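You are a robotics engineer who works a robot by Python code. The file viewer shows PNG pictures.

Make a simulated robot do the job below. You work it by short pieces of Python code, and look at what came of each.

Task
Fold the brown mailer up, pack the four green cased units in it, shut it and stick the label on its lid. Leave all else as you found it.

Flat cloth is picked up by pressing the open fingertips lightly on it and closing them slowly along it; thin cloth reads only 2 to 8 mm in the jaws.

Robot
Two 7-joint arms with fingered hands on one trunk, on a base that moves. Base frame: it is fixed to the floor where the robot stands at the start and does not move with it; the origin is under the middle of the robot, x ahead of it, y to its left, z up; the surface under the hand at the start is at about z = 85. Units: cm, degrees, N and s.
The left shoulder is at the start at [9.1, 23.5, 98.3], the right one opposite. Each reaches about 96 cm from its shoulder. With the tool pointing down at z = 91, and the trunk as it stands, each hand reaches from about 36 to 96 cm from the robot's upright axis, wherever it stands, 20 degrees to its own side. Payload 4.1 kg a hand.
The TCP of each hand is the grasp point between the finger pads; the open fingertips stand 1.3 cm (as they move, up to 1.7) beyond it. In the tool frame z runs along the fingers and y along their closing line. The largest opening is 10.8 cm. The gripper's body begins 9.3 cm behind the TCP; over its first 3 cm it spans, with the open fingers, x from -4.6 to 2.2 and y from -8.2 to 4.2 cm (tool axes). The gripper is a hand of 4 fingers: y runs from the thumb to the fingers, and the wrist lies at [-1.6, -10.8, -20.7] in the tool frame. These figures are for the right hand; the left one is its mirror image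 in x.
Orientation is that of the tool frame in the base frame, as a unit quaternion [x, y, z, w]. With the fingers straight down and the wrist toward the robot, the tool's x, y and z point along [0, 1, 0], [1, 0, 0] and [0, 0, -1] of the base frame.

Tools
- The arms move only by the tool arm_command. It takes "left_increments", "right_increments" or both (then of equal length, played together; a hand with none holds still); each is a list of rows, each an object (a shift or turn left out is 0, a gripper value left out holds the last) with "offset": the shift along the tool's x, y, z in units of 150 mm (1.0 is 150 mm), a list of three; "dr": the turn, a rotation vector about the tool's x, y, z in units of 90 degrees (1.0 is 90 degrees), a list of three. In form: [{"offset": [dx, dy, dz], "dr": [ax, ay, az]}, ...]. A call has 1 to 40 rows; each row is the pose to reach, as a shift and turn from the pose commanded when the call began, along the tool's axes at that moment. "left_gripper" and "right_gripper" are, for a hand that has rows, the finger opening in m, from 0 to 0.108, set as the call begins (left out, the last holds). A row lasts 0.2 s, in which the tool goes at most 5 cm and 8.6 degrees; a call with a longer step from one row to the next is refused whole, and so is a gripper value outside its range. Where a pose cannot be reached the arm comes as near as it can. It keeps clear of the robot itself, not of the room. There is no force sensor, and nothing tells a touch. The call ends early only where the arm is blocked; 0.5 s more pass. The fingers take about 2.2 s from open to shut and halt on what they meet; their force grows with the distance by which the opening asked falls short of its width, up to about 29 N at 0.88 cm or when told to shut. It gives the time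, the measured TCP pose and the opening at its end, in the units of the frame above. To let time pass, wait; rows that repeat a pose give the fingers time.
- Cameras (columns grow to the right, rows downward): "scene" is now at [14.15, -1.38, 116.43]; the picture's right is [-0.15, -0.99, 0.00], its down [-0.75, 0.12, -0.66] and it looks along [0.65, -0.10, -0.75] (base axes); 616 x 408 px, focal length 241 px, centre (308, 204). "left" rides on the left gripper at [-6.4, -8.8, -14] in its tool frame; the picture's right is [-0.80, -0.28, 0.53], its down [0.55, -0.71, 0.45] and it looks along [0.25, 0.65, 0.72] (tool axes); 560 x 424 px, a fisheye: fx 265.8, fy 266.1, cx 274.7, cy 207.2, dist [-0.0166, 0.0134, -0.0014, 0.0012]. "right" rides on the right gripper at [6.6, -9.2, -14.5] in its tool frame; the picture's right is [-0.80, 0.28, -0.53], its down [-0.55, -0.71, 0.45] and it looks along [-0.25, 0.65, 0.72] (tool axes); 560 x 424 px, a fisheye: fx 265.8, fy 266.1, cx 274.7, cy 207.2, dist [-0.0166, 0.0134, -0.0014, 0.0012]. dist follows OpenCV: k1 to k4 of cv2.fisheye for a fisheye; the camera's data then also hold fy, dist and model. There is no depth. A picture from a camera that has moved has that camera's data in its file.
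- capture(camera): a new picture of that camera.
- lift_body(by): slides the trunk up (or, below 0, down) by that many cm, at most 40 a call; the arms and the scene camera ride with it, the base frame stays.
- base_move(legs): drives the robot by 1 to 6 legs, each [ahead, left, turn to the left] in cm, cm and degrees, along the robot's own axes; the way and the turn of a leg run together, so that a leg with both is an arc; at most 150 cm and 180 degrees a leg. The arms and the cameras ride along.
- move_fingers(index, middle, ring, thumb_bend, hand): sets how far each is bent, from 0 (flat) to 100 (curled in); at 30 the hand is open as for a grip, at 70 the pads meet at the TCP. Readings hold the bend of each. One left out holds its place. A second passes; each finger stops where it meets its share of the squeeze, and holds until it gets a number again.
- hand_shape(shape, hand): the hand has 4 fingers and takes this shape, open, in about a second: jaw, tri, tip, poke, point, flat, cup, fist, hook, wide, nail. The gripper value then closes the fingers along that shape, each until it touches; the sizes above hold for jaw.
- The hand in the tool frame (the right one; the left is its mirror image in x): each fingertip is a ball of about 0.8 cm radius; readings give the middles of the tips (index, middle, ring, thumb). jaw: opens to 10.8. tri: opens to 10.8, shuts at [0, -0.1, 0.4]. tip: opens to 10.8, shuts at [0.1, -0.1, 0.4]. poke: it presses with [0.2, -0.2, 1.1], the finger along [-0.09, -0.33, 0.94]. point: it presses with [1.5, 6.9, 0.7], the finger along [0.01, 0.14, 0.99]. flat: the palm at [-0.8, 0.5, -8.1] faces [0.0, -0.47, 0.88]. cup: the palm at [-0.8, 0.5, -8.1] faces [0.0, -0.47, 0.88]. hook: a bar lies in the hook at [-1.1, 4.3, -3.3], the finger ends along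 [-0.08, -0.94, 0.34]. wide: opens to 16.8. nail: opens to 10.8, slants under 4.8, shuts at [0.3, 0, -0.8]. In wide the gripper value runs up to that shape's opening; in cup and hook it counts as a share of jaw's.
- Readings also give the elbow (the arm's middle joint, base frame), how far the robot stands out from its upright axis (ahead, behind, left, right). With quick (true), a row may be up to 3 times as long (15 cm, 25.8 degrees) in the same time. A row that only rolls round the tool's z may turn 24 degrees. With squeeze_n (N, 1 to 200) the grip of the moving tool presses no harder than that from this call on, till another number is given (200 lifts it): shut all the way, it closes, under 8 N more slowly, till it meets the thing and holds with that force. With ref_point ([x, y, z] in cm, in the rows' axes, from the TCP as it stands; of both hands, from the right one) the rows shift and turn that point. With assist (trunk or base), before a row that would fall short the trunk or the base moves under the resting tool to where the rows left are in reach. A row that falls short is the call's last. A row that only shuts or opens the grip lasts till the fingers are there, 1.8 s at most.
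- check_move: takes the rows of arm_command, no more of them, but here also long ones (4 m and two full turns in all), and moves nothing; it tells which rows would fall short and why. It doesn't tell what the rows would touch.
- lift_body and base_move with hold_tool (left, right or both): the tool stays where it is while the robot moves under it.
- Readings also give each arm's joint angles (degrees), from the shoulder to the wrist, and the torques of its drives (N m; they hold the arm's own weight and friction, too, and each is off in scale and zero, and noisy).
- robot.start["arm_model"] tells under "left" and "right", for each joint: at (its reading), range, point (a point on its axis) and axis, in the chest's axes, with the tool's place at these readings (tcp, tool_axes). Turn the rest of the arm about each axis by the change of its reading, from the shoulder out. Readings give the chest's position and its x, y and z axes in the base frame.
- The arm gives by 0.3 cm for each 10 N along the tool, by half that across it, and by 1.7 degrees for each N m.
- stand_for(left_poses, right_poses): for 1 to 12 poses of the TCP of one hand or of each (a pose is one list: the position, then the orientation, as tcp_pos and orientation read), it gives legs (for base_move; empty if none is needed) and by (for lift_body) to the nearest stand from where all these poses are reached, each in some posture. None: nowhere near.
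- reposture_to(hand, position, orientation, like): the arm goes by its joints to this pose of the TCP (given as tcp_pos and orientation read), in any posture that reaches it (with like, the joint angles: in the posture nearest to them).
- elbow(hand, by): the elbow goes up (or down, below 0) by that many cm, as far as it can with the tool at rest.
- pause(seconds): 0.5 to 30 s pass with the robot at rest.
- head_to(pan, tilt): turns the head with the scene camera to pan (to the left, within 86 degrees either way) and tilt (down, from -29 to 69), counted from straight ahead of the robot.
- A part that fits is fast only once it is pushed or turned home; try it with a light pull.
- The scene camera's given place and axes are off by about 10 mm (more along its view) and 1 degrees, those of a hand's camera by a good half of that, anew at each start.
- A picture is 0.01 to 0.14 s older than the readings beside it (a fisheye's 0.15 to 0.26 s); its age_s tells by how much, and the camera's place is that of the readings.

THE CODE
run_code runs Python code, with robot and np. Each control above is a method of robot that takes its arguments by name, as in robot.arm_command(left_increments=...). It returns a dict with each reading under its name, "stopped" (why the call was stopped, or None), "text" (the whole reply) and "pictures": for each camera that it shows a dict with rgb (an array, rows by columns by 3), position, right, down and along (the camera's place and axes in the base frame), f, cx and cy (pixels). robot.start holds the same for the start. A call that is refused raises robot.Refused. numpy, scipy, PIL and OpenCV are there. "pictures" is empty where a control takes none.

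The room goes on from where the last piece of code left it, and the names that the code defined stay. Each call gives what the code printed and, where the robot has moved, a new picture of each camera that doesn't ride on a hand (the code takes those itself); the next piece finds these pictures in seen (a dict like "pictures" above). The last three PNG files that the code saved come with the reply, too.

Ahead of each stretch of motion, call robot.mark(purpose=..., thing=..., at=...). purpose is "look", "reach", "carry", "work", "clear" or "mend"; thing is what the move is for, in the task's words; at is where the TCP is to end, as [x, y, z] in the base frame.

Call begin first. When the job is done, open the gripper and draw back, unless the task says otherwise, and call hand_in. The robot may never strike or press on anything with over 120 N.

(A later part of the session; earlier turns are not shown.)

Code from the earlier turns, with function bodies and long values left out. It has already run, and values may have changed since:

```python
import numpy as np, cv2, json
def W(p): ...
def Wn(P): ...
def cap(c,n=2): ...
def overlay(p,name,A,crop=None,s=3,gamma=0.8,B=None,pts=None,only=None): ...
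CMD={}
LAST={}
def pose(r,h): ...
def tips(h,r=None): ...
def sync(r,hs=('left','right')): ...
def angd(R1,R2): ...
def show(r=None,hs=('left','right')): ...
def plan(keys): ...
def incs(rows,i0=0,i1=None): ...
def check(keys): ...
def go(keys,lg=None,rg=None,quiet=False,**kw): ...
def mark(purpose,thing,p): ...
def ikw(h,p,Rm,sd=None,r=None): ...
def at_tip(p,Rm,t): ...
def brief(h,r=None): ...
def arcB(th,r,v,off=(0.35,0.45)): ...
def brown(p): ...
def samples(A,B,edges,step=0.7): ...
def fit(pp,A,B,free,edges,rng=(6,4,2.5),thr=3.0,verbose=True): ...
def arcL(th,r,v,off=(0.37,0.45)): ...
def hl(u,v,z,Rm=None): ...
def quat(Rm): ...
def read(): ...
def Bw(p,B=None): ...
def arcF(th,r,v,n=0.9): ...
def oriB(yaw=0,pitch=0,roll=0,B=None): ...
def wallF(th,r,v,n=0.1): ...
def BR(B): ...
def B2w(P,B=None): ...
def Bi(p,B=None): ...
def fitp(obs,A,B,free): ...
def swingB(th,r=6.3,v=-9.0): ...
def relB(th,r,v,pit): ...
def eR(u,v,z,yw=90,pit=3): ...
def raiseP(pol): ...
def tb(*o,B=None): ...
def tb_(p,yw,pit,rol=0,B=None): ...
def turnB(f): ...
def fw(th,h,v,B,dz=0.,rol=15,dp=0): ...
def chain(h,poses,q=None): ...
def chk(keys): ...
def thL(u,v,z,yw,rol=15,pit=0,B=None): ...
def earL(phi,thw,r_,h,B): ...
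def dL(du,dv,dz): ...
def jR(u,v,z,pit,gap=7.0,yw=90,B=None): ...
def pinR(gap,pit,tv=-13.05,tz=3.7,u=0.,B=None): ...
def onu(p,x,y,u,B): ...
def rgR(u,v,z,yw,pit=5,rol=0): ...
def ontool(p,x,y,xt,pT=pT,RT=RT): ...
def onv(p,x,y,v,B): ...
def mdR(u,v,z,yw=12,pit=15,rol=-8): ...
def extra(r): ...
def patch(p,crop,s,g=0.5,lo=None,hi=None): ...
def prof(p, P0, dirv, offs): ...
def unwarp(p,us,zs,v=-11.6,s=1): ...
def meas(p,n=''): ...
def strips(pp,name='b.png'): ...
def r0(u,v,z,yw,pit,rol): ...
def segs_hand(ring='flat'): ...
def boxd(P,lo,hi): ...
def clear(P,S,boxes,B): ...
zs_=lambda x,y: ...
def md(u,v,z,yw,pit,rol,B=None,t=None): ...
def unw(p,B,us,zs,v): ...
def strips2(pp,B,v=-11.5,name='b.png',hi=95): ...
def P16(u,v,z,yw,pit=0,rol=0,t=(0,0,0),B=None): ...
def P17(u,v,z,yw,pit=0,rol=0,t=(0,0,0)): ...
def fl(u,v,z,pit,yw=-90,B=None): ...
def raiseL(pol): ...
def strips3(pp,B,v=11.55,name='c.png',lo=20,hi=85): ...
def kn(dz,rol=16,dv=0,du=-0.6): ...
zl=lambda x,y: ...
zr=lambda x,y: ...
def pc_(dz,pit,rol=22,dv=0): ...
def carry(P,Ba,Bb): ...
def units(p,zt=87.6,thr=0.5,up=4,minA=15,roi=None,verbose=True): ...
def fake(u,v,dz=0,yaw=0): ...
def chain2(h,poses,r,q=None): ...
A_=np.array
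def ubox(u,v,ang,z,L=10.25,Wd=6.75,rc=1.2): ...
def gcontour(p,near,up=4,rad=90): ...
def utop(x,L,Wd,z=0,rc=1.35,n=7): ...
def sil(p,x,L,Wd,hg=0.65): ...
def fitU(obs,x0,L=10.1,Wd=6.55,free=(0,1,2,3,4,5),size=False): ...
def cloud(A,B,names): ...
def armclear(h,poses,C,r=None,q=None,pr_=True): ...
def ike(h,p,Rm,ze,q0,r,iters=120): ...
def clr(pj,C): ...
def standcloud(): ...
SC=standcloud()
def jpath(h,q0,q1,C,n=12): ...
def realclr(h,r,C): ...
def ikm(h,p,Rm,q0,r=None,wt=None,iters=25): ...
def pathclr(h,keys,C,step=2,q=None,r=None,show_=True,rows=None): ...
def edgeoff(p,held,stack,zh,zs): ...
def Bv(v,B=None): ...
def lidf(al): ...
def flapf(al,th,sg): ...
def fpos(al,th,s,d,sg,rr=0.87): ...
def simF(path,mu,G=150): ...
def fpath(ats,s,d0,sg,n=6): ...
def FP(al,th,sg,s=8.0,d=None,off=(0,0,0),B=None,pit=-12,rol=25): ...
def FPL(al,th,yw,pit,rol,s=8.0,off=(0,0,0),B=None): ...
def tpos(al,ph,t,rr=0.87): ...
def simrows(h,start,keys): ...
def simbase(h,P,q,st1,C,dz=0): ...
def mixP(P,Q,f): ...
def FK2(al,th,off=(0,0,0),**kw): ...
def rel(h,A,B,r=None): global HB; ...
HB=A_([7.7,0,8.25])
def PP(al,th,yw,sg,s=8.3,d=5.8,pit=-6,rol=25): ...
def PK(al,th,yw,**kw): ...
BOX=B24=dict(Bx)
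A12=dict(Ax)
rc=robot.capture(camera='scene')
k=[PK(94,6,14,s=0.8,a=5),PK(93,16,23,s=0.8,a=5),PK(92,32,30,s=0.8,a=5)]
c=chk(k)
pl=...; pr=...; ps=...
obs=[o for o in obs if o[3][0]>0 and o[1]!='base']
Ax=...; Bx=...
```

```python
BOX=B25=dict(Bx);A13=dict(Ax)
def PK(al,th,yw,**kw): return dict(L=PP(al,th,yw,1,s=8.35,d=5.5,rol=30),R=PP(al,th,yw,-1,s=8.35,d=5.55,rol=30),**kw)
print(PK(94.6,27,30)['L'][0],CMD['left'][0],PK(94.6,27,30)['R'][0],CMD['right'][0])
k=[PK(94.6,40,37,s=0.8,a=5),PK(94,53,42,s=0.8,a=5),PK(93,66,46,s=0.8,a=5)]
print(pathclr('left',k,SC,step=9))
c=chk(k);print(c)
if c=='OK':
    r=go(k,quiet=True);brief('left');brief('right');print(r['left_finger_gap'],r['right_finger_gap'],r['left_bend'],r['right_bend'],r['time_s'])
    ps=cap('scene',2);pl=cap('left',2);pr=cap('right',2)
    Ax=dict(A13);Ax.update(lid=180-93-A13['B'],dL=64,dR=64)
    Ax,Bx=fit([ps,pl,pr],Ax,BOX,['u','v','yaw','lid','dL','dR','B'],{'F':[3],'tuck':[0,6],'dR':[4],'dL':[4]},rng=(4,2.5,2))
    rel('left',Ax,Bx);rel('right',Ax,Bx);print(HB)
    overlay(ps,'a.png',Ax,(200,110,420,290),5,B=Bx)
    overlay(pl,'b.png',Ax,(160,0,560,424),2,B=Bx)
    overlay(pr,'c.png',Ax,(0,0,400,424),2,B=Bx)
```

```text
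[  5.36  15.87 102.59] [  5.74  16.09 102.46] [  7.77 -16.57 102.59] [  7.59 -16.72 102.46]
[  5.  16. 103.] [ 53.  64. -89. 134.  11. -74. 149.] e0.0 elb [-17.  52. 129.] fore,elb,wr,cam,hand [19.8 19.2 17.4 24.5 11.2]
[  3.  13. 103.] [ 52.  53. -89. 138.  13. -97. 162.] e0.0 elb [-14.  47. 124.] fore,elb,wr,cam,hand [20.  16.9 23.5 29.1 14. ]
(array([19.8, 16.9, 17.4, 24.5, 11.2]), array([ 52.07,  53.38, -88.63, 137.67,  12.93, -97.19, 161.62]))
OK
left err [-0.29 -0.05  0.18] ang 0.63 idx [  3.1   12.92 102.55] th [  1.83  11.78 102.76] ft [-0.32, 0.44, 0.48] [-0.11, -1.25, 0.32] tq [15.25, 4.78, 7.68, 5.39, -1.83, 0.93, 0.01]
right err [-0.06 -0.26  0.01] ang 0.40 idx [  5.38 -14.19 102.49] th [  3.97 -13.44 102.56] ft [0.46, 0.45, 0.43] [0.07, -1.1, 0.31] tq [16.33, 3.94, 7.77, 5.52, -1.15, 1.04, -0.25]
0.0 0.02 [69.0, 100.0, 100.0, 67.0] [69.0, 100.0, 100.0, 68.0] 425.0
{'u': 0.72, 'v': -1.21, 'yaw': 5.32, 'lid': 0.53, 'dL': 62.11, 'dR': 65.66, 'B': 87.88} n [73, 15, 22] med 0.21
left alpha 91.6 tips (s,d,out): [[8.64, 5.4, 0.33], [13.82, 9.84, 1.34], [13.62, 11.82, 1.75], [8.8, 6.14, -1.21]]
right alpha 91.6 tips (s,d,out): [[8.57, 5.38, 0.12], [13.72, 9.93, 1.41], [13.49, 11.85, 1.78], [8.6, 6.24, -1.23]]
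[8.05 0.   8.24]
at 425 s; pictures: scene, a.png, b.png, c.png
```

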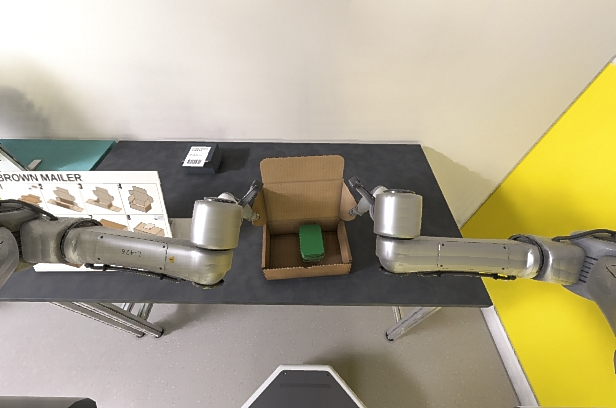

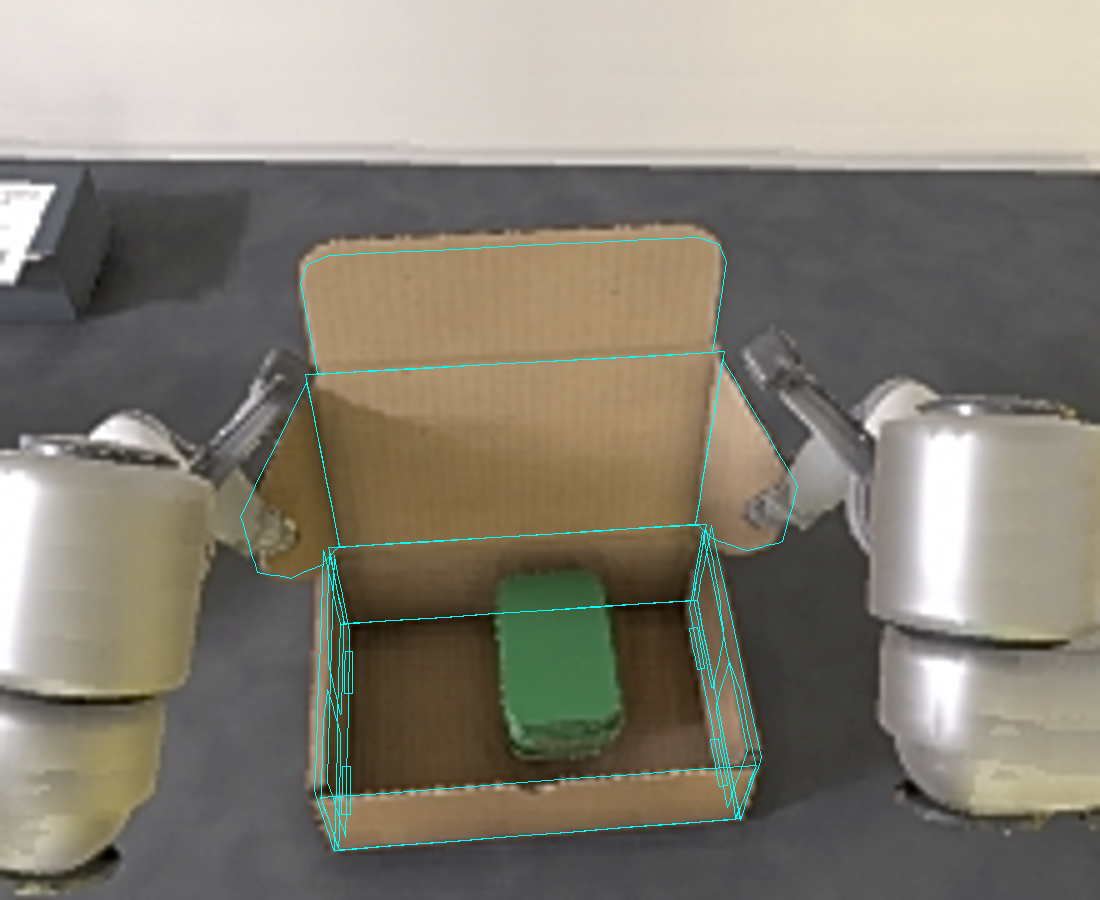

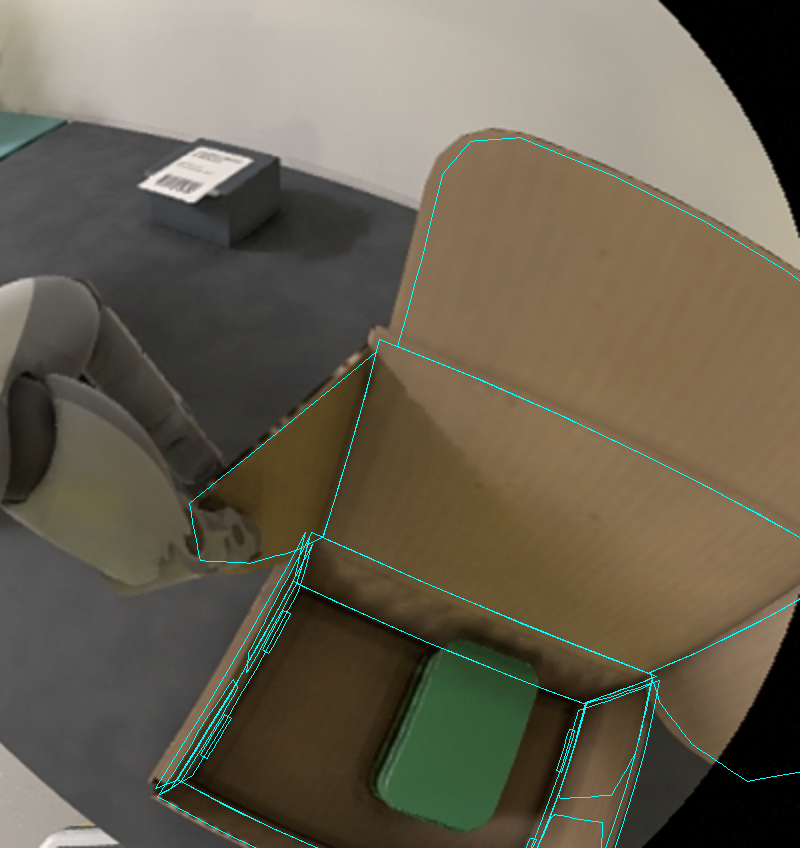

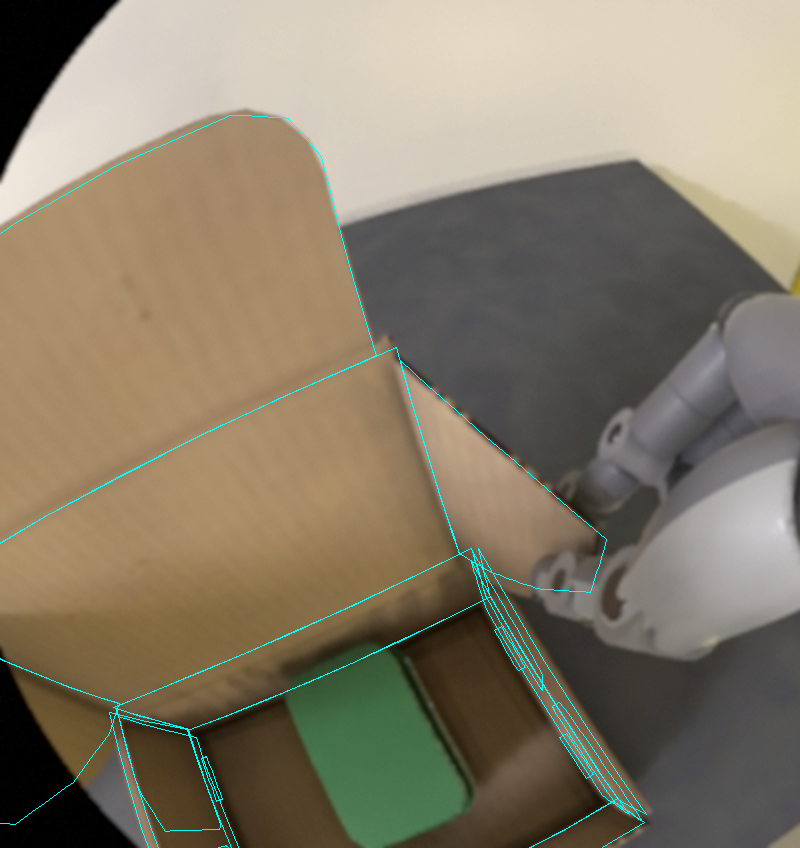

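```python
obs=[(pl,'lid',2,(347.5,163.8)),(pr,'lid',1,(194,168.5)),(ps,'lid',2,(261.5,183.3)),(ps,'lid',1,(344,179.3)),(ps,'F',3,(266.5,279.6)),(ps,'F',0,(348,274)),(pl,'F',2,(237,397)),(pr,'F',1,(322,411)),(pl,'lid',0,(486,343)),(pr,'lid',3,(57,357))]
Ax,Bx=fitp(obs,Ax,Bx,['u','v','yaw','lid','B','F'])
Ax['dL']=Ax['dR']=66;rel('left',Ax,Bx);rel('right',Ax,Bx);print(HB)
for h in ('left','right'):
    r=robot.move_fingers(thumb_bend=34,hand=h);LAST['r']=r
print(r['left_fingertips'],r['right_fingertips'],r['left_bend'],r['right_bend']);brief('left');brief('right')
ps=cap('scene',2);pl=cap('left',2);pr=cap('right',2)
overlay(ps,'a.png',Ax,(200,110,420,290),5,B=Bx)
overlay(pl,'b.png',Ax,(160,0,560,424),2,B=Bx)
overlay(pr,'c.png',Ax,(0,0,400,424),2,B=Bx)
```

```text
{'u': 0.56, 'v': -1.14, 'yaw': 5.24, 'lid': -7.89, 'B': 91.5, 'F': 88.1} res [ 3.4  0.5 -0.1  0.3 -1.  -0.2 -0.3 -0.6  0.6  0.4 -1.6 -0.1  0.4  0.2 -1.   0.5 -3.8 -1.6  3.9  0.3]
left alpha 96.4 tips (s,d,out): [[8.29, 5.39, 0.6], [13.17, 10.13, 1.74], [12.84, 12.06, 2.29], [8.34, 6.23, -0.89]]
right alpha 96.4 tips (s,d,out): [[8.21, 5.42, 0.21], [13.04, 10.34, 1.37], [12.68, 12.23, 1.76], [8.12, 6.29, -1.13]]
[7.53 0.   8.25]
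[[-0.38, 0.66, 0.54], [0.86, -0.31, -6.28], [2.69, -0.47, -7.15], [0.75, -5.53, 0.35]] [[0.48, 0.7, 0.6], [-0.93, -0.18, -6.4], [-2.71, -0.42, -7.19], [-0.58, -4.98, 0.33]] [66.0, 100.0, 100.0, 34.0] [67.0, 100.0, 100.0, 34.0]
left err [-0.12 -0.18  0.15] ang 0.26 idx [  3.47  12.9  102.48] th [ -1.32   8.81 102.72] ft [-0.38, 0.66, 0.54] [0.75, -5.53, 0.35] tq [15.21, 6.84, 7.26, 4.97, -1.52, 0.12, 0.02]
right err [-0.14 -0.14 -0.01] ang 0.08 idx [  5.54 -14.14 102.31] th [  0.6  -11.15 102.6 ] ft [0.48, 0.7, 0.6] [-0.58, -4.98, 0.33] tq [16.39, 6.48, 8.28, 4.34, -1.41, 0.42, -0.14]
at 428 s; pictures: scene, a.png, b.png, c.png
```

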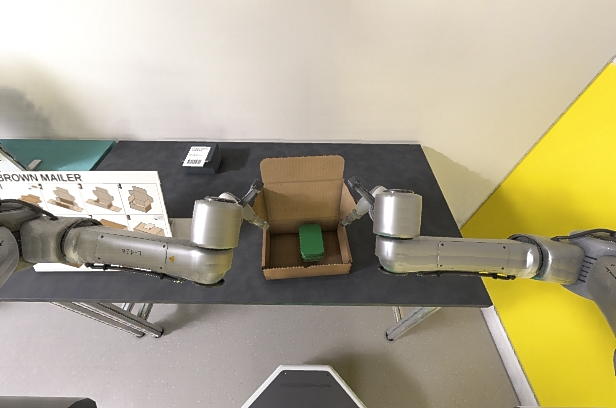

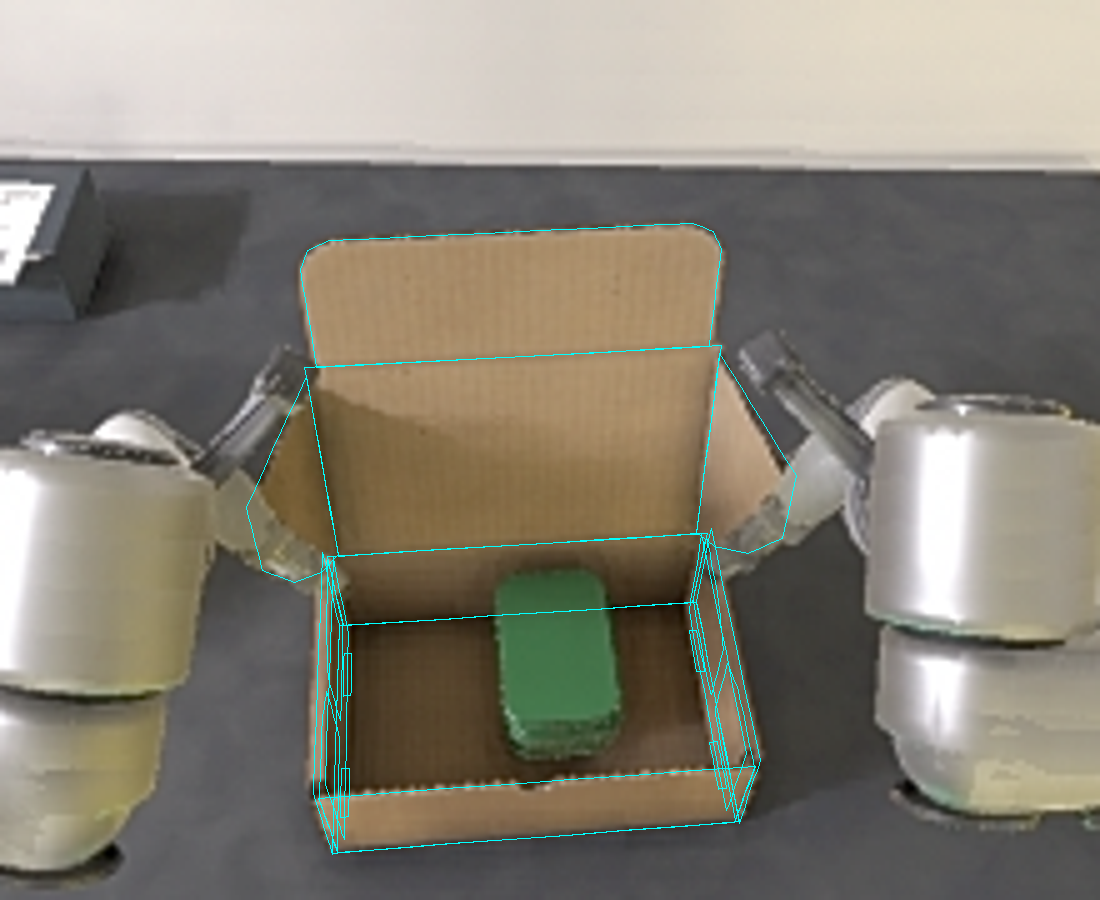

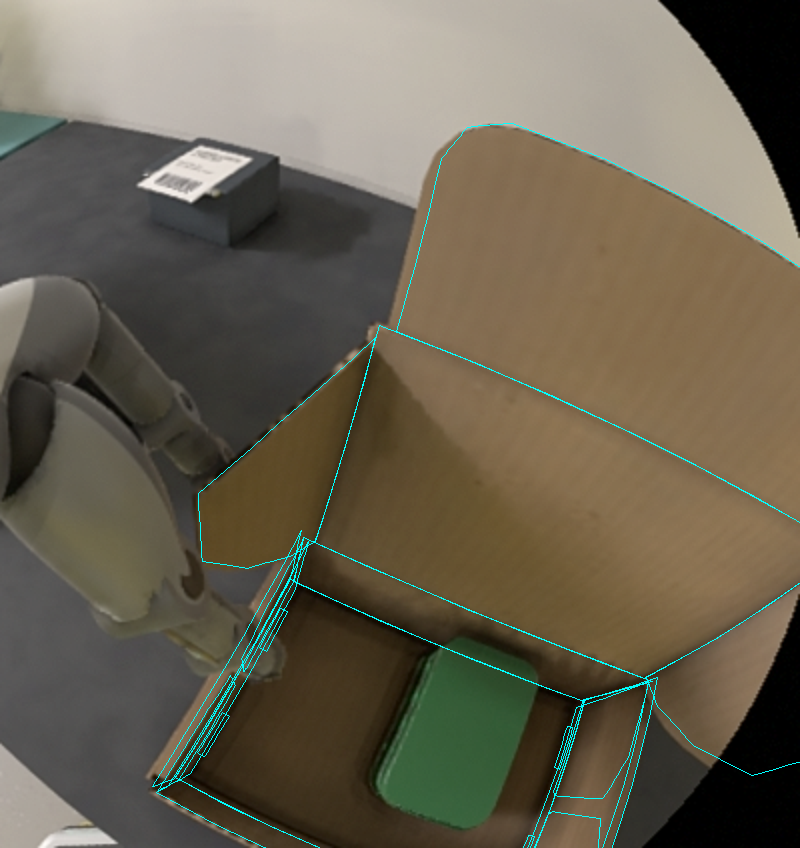

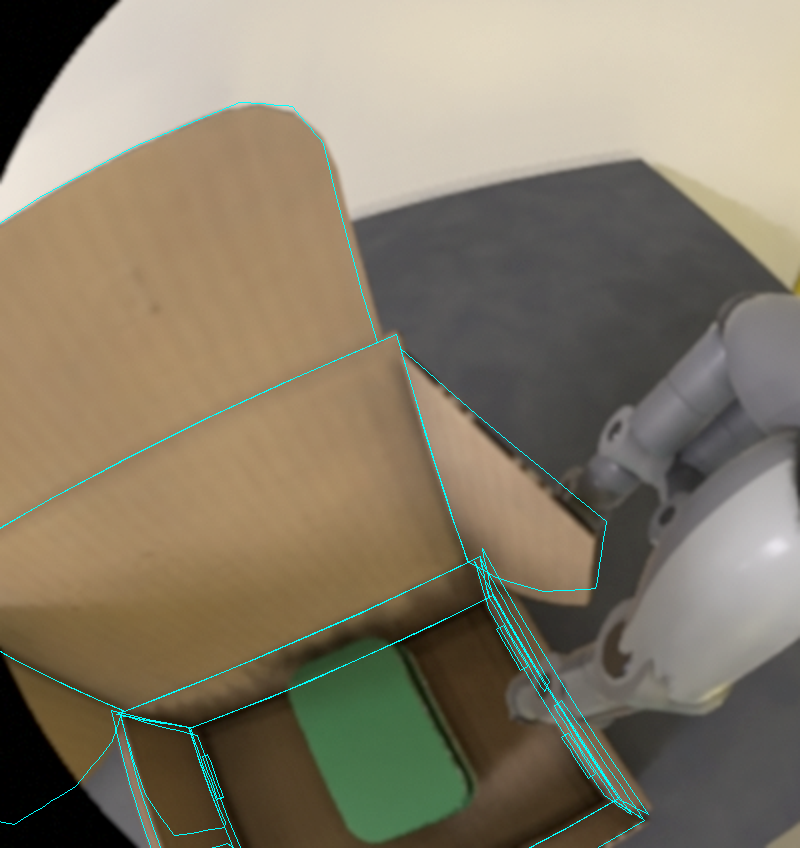

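```python
BOX=B26=dict(Bx);A14=dict(Ax);BOX['v']=-1.05
tJ={1:A_([-0.38,0.66,0.54]),-1:A_([0.48,0.7,0.6])}
def IP(al,th,d,yw,sg,s=8.25,pit=-6,rol=30,off=(0,0,0)):
    return P16(*(fpos(al,th,s,d,sg,rr=0.6)+A_(off)*[1,sg,1]),sg*yw,pit,-sg*rol,t=tJ[sg],B=BOX)
def IK_(al,th,d,yw,pit=-6,off=(0,0,0),**kw): return dict(L=IP(al,th,d,yw,1,pit=pit,off=off),R=IP(al,th,d,yw,-1,pit=pit,off=off),**kw)
print(IK_(96.4,67,5.4,46)['L'][0],CMD['left'][0],IK_(96.4,67,5.4,46)['R'][0],CMD['right'][0])
k=[IK_(95.5,80,5.15,37,s=0.8,a=5),IK_(94,92,4.9,28,s=0.8,a=5),IK_(91,102,4.7,20,pit=-8,s=0.8,a=5)]
c=chk(k);print(c)
if c=='OK':
    r=go(k,quiet=True,squeeze_n=200);brief('left');brief('right');print(r['left_bend'],r['right_bend'],r['time_s'])
    ps=cap('scene',2);pl=cap('left',2);pr=cap('right',2)
    Ax=dict(A14);Ax.update(lid=180-91-A14['B'],dL=102,dR=102)
    rel('left',Ax,BOX);rel('right',Ax,BOX)
    overlay(ps,'a.png',Ax,(200,110,420,290),5,B=BOX)
    overlay(pl,'b.png',Ax,(160,0,560,424),2,B=BOX)
    overlay(pr,'c.png',Ax,(0,0,400,424),2,B=BOX)
```

```text
[  2.18  12.81 102.87] [  2.72  12.98 102.67] [  4.57 -14.45 102.87] [  4.71 -14.09 102.67]
OK
left err [ 0.01 -0.25  0.31] ang 0.15 idx [  2.87   9.7  102.33] th [ -3.51   7.9  102.9 ] ft [-0.36, 1.02, 0.61] [0.75, -5.53, 0.35] tq [15.38, 7.53, 7.91, 5.04, -1.62, 0.4, 0.01]
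right err [-0.05 -0.08 -0.03] ang 0.19 idx [  4.26 -11.45 102.24] th [ -2.11 -10.98 102.72] ft [0.51, 0.52, 0.48] [-0.71, -5.77, 0.24] tq [15.62, 7.2, 9.13, 4.33, -1.46, 0.6, -0.06]
[63.0, 100.0, 100.0, 34.0] [67.0, 100.0, 100.0, 34.0] 429.7
left alpha 91.0 tips (s,d,out): [[8.45, 4.42, 0.39], [13.89, 5.71, 4.8], [13.73, 6.16, 6.78], [8.92, 11.05, 0.57]]
right alpha 91.0 tips (s,d,out): [[8.36, 4.9, 0.7], [13.6, 5.62, 5.38], [13.41, 6.15, 7.26], [8.72, 11.3, 0.98]]
at 430 s; pictures: scene, a.png, b.png, c.png
```

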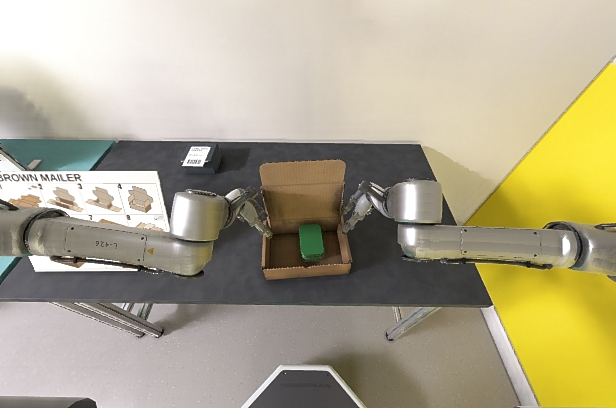

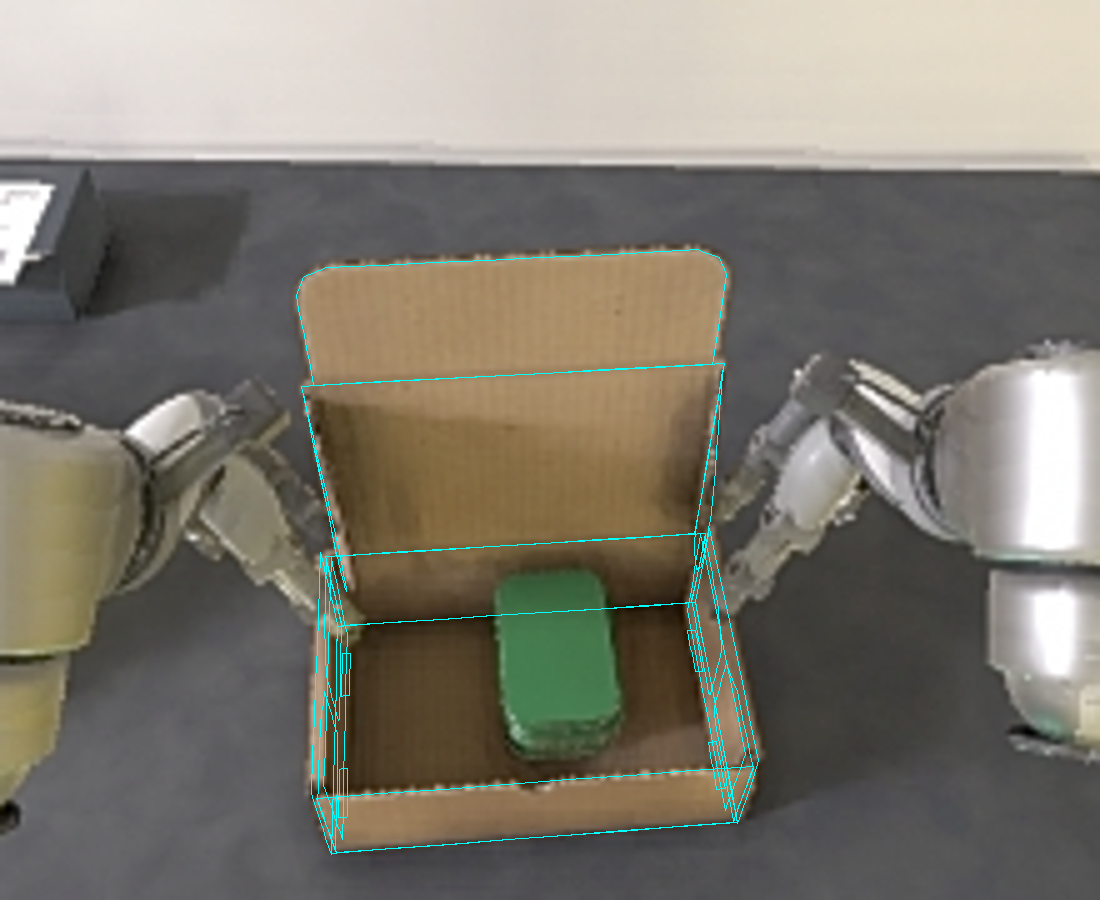

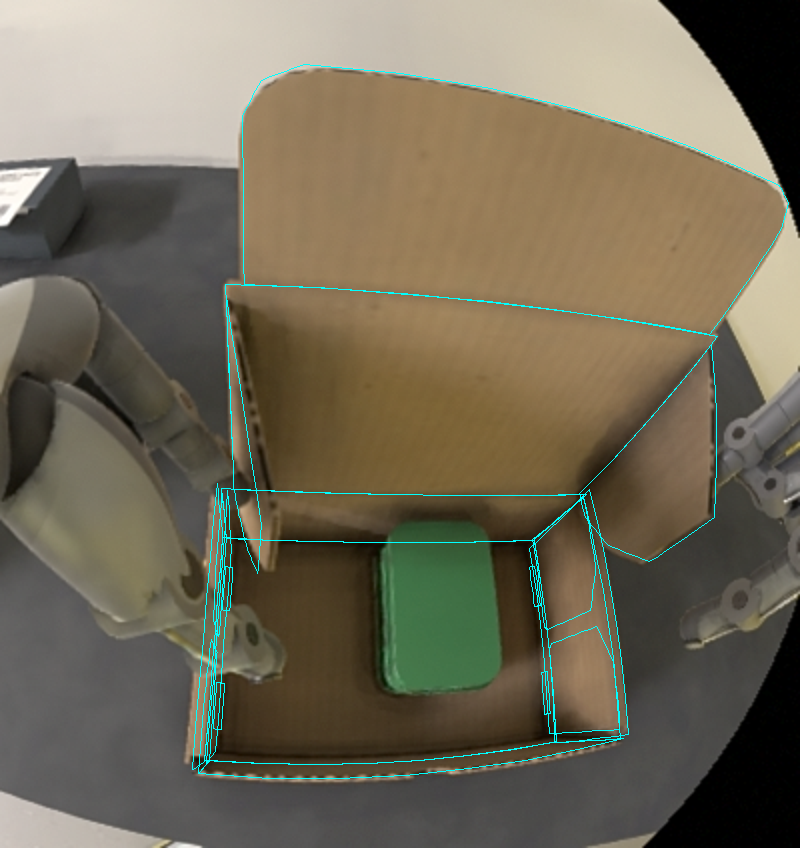

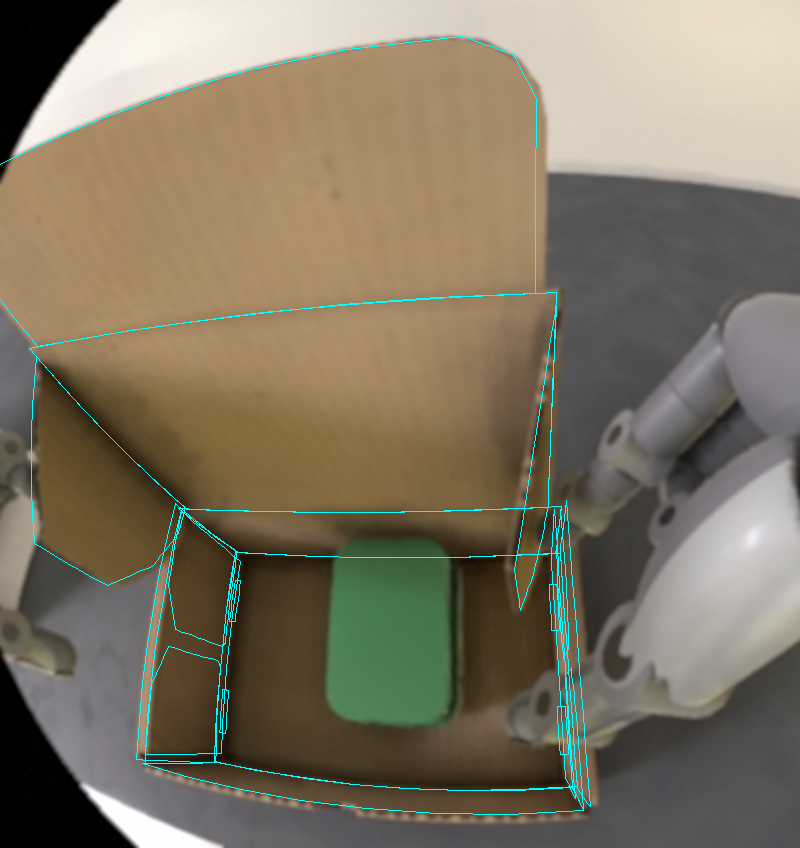

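```python
als=[84,76,68,60,52,44,37]
k=[IK_(a,101,4.7,20,pit=-9,s=1.0) for a in als]
for a,kk_ in zip(als,k):
    Ax=dict(A14);Ax.update(lid=180-a-A14['B'],dL=101,dR=101);C=cloud(Ax,BOX,['tuck','lid'])
    o=[]
    for h,sx in (('L',-1),('R',1)):
        p,Rm=kk_[h];d=lambda X:np.linalg.norm(np.atleast_2d(X)[:,None]-C[None],axis=2).min()
        o+=[d(p+Rm@A_([6.6*sx,-9.2,-14.5])),d(p+A_([[0.5*sx,-3.5,-9],[0,-5.5,-4.3],[0.9*sx,3.2,-8.6],[1*sx,-7,-11],[0.7*sx,3.6,-3.8]])@Rm.T)]
    print(a,np.round(o,1))
print(pathclr('left',k,SC,step=20),pathclr('right',k,SC,step=20))
c=chk(k);print(c)
if c=='OK':
    mark('work','lower the lid, dust flaps into the mailer',k[-1]['R'][0])
    r=go(k,quiet=True);brief('left');brief('right');print(r['left_bend'],r['right_bend'],r['time_s'])
    ps=cap('scene',2);pl=cap('left',2);pr=cap('right',2)
    overlay(ps,'a.png',Ax,(200,130,420,310),5,B=BOX)
    overlay(pl,'b.png',Ax,(160,0,560,424),2,B=BOX)
    overlay(pr,'c.png',Ax,(0,0,400,424),2,B=BOX)
```

```text
84 [11.1  3.2 11.2  3.3]
76 [9.1 3.  9.2 3.1]
68 [7.1 2.9 7.2 3. ]
60 [5.4 2.8 5.5 2.9]
52 [4.3 2.7 4.4 2.8]
44 [4.4 2.7 4.4 2.8]
37 [5.4 2.7 5.4 2.8]
[  1.  10. 102.] [ 49.  59. -85. 137.  11. -74. 140.] e0.0 elb [-17.  50. 125.] fore,elb,wr,cam,hand [20.8 18.5 21.5 29.7 16.7]
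[-3. 10. 95.] [ 40.  55. -90. 133.  -1. -73. 142.] e0.0 elb [-20.  50. 120.] fore,elb,wr,cam,hand [21.1 18.7 21.9 30.1 17.1]
[  3. -12. 102.] [ 43.  58. -74. 132.  18. -65. 121.] e0.0 elb [-19. -53. 123.] fore,elb,wr,cam,hand [56.6 76.2 53.1 47.7 46.5]
[ -1. -12.  95.] [ 34.  56. -78. 130.   6. -62. 122.] e0.0 elb [-23. -53. 118.] fore,elb,wr,cam,hand [57.1 77.  53.6 48.3 47. ]
(array([20.8, 18.5, 21.5, 29.7, 16.7]), array([ 39.93,  55.34, -90.  , 133.44,  -1.2 , -73.43, 142.14])) (array([56.6, 76.2, 53.1, 47.7, 46.5]), array([ 33.81,  55.68, -77.71, 129.85,   6.08, -62.33, 122.47]))
OK
left err [-0.12 -0.35  0.21] ang 0.28 idx [-2.22  9.15 95.1 ] th [-8.56  7.46 95.87] ft [-0.4, 0.88, 0.62] [0.75, -5.61, 0.23] tq [12.43, 8.93, 6.54, 6.02, -1.41, 0.0, -0.03]
right err [-0.06 -0.1  -0.06] ang 0.10 idx [ -0.63 -12.01  95.01] th [ -6.94 -11.54  95.66] ft [0.45, 0.48, 0.52] [-0.71, -5.77, 0.24] tq [13.96, 8.7, 7.65, 4.65, -1.32, 0.25, -0.08]
[64.0, 100.0, 100.0, 33.0] [68.0, 100.0, 100.0, 34.0] 432.9
at 433 s; pictures: scene, a.png, b.png, c.png
```

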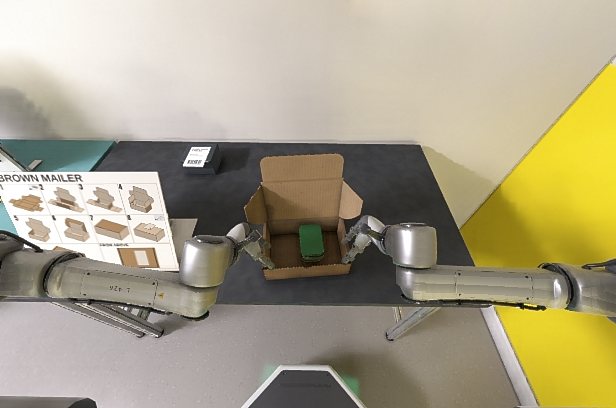

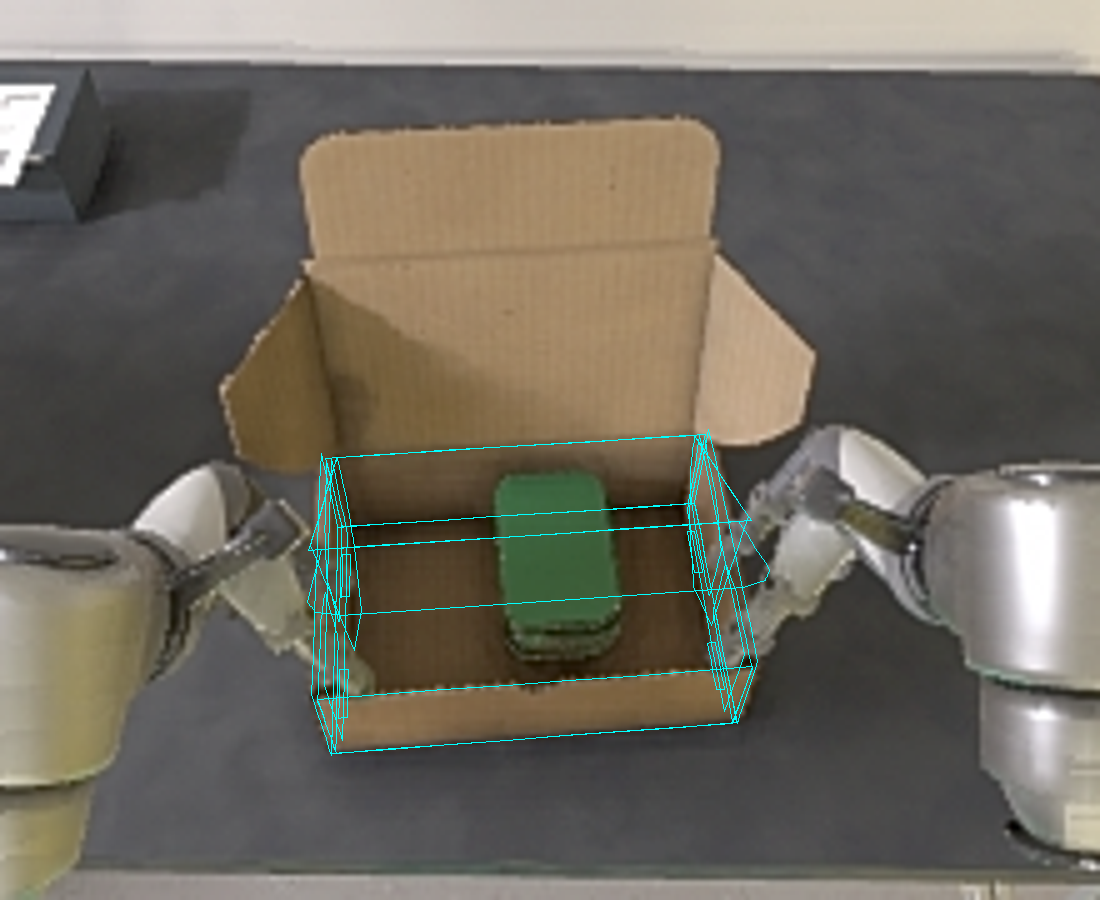

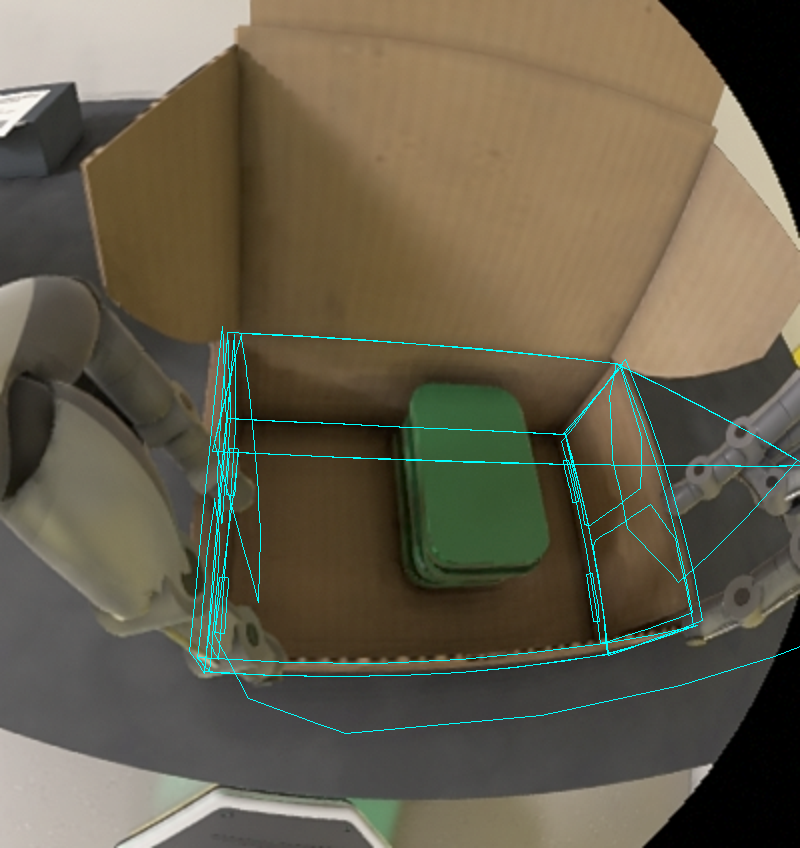

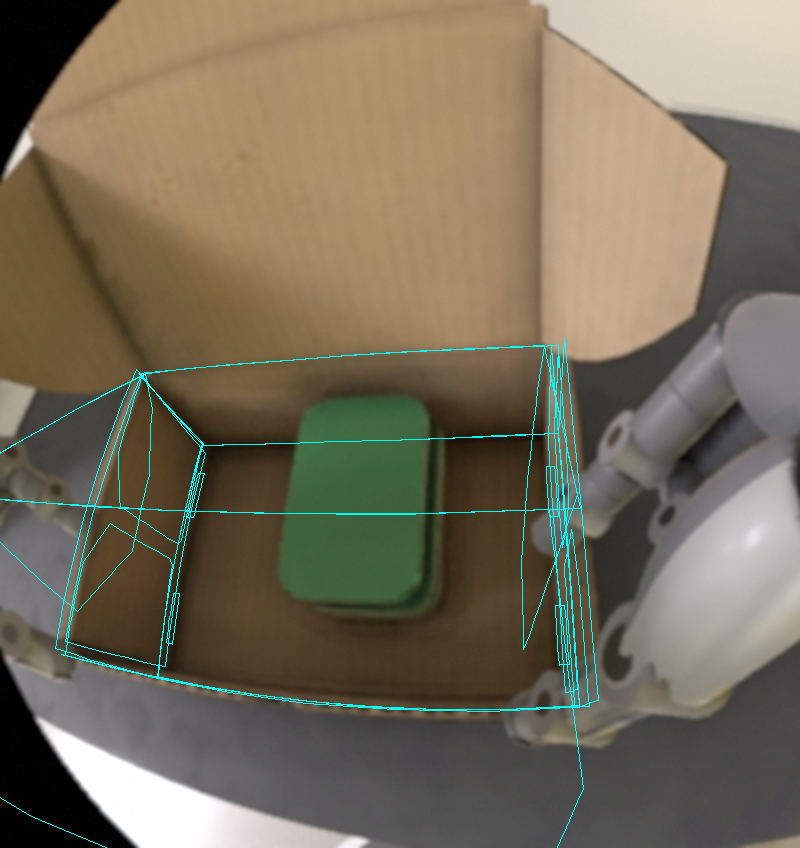

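```python
obs=[(pl,'lid',2,(278.5,12.5)),(pl,'lid',1,(518,63)),(pl,'dL',4,(202,82)),(pl,'dL',3,(214,149)),(pl,'dR',3,(542,178)),
     (pr,'lid',1,(273,3)),(pr,'lid',2,(15,67)),(pr,'dR',4,(364,82)),(pr,'dR',3,(348,156)),
     (ps,'lid',2,(260.8,182.3)),(ps,'lid',1,(343.6,178)),(ps,'dL',4,(244,206.6)),(ps,'dR',4,(363,200.5)),(ps,'F',3,(266.5,279.6)),(ps,'F',0,(347.5,274))]
Ax=dict(A14);Ax.update(lid=-8,dL=52,dR=52)
Ax,Bx=fitp(obs,Ax,BOX,['u','v','yaw','lid','B','dL','dR'])
Ax,Bx=fit([ps,pl,pr],Ax,Bx,['u','v','yaw','lid','dL','dR','B'],{'F':[3],'tuck':[0,6],'dR':[2,3,4],'dL':[2,3,4]},rng=(3,2.5,2))
rel('left',Ax,Bx);rel('right',Ax,Bx);print(HB)
overlay(ps,'a.png',Ax,(200,130,420,310),5,B=Bx)
overlay(pl,'b.png',Ax,(160,0,560,424),2,B=Bx)
overlay(pr,'c.png',Ax,(0,0,400,424),2,B=Bx)
```

```text
{'u': 0.77, 'v': -1.03, 'yaw': 5.45, 'lid': -14.33, 'B': 95.3, 'dL': 54.85, 'dR': 53.66} res [ 1.4  0.5  2.6  3.1  0.4  0.2 -0.2 -0.8  3.3  0.9 -0.8 -0.3 -3.3 -1.8 -0.2 -1.2 -0.1 -1.3 -0.7  0.7 -0.8  0.4 -0.4  2.1 -0.5  0.7  0.4  0.  -1.6 -0.7]
{'u': 0.79, 'v': -0.97, 'yaw': 5.17, 'lid': -10.74, 'dL': 52.85, 'dR': 52.73, 'B': 93.35} n [100, 62, 28] med 0.2
left alpha 97.4 tips (s,d,out): [[0.1, 7.12, -6.24], [5.26, 11.7, -4.5], [5.01, 13.47, -3.55], [0.03, 11.64, -11.06]]
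right alpha 97.4 tips (s,d,out): [[-0.03, 7.66, -6.04], [5.09, 12.01, -3.77], [4.81, 13.76, -2.93], [-0.19, 12.02, -10.67]]
[7.27 0.   8.24]
at 433 s; pictures: a.png, b.png, c.png
```

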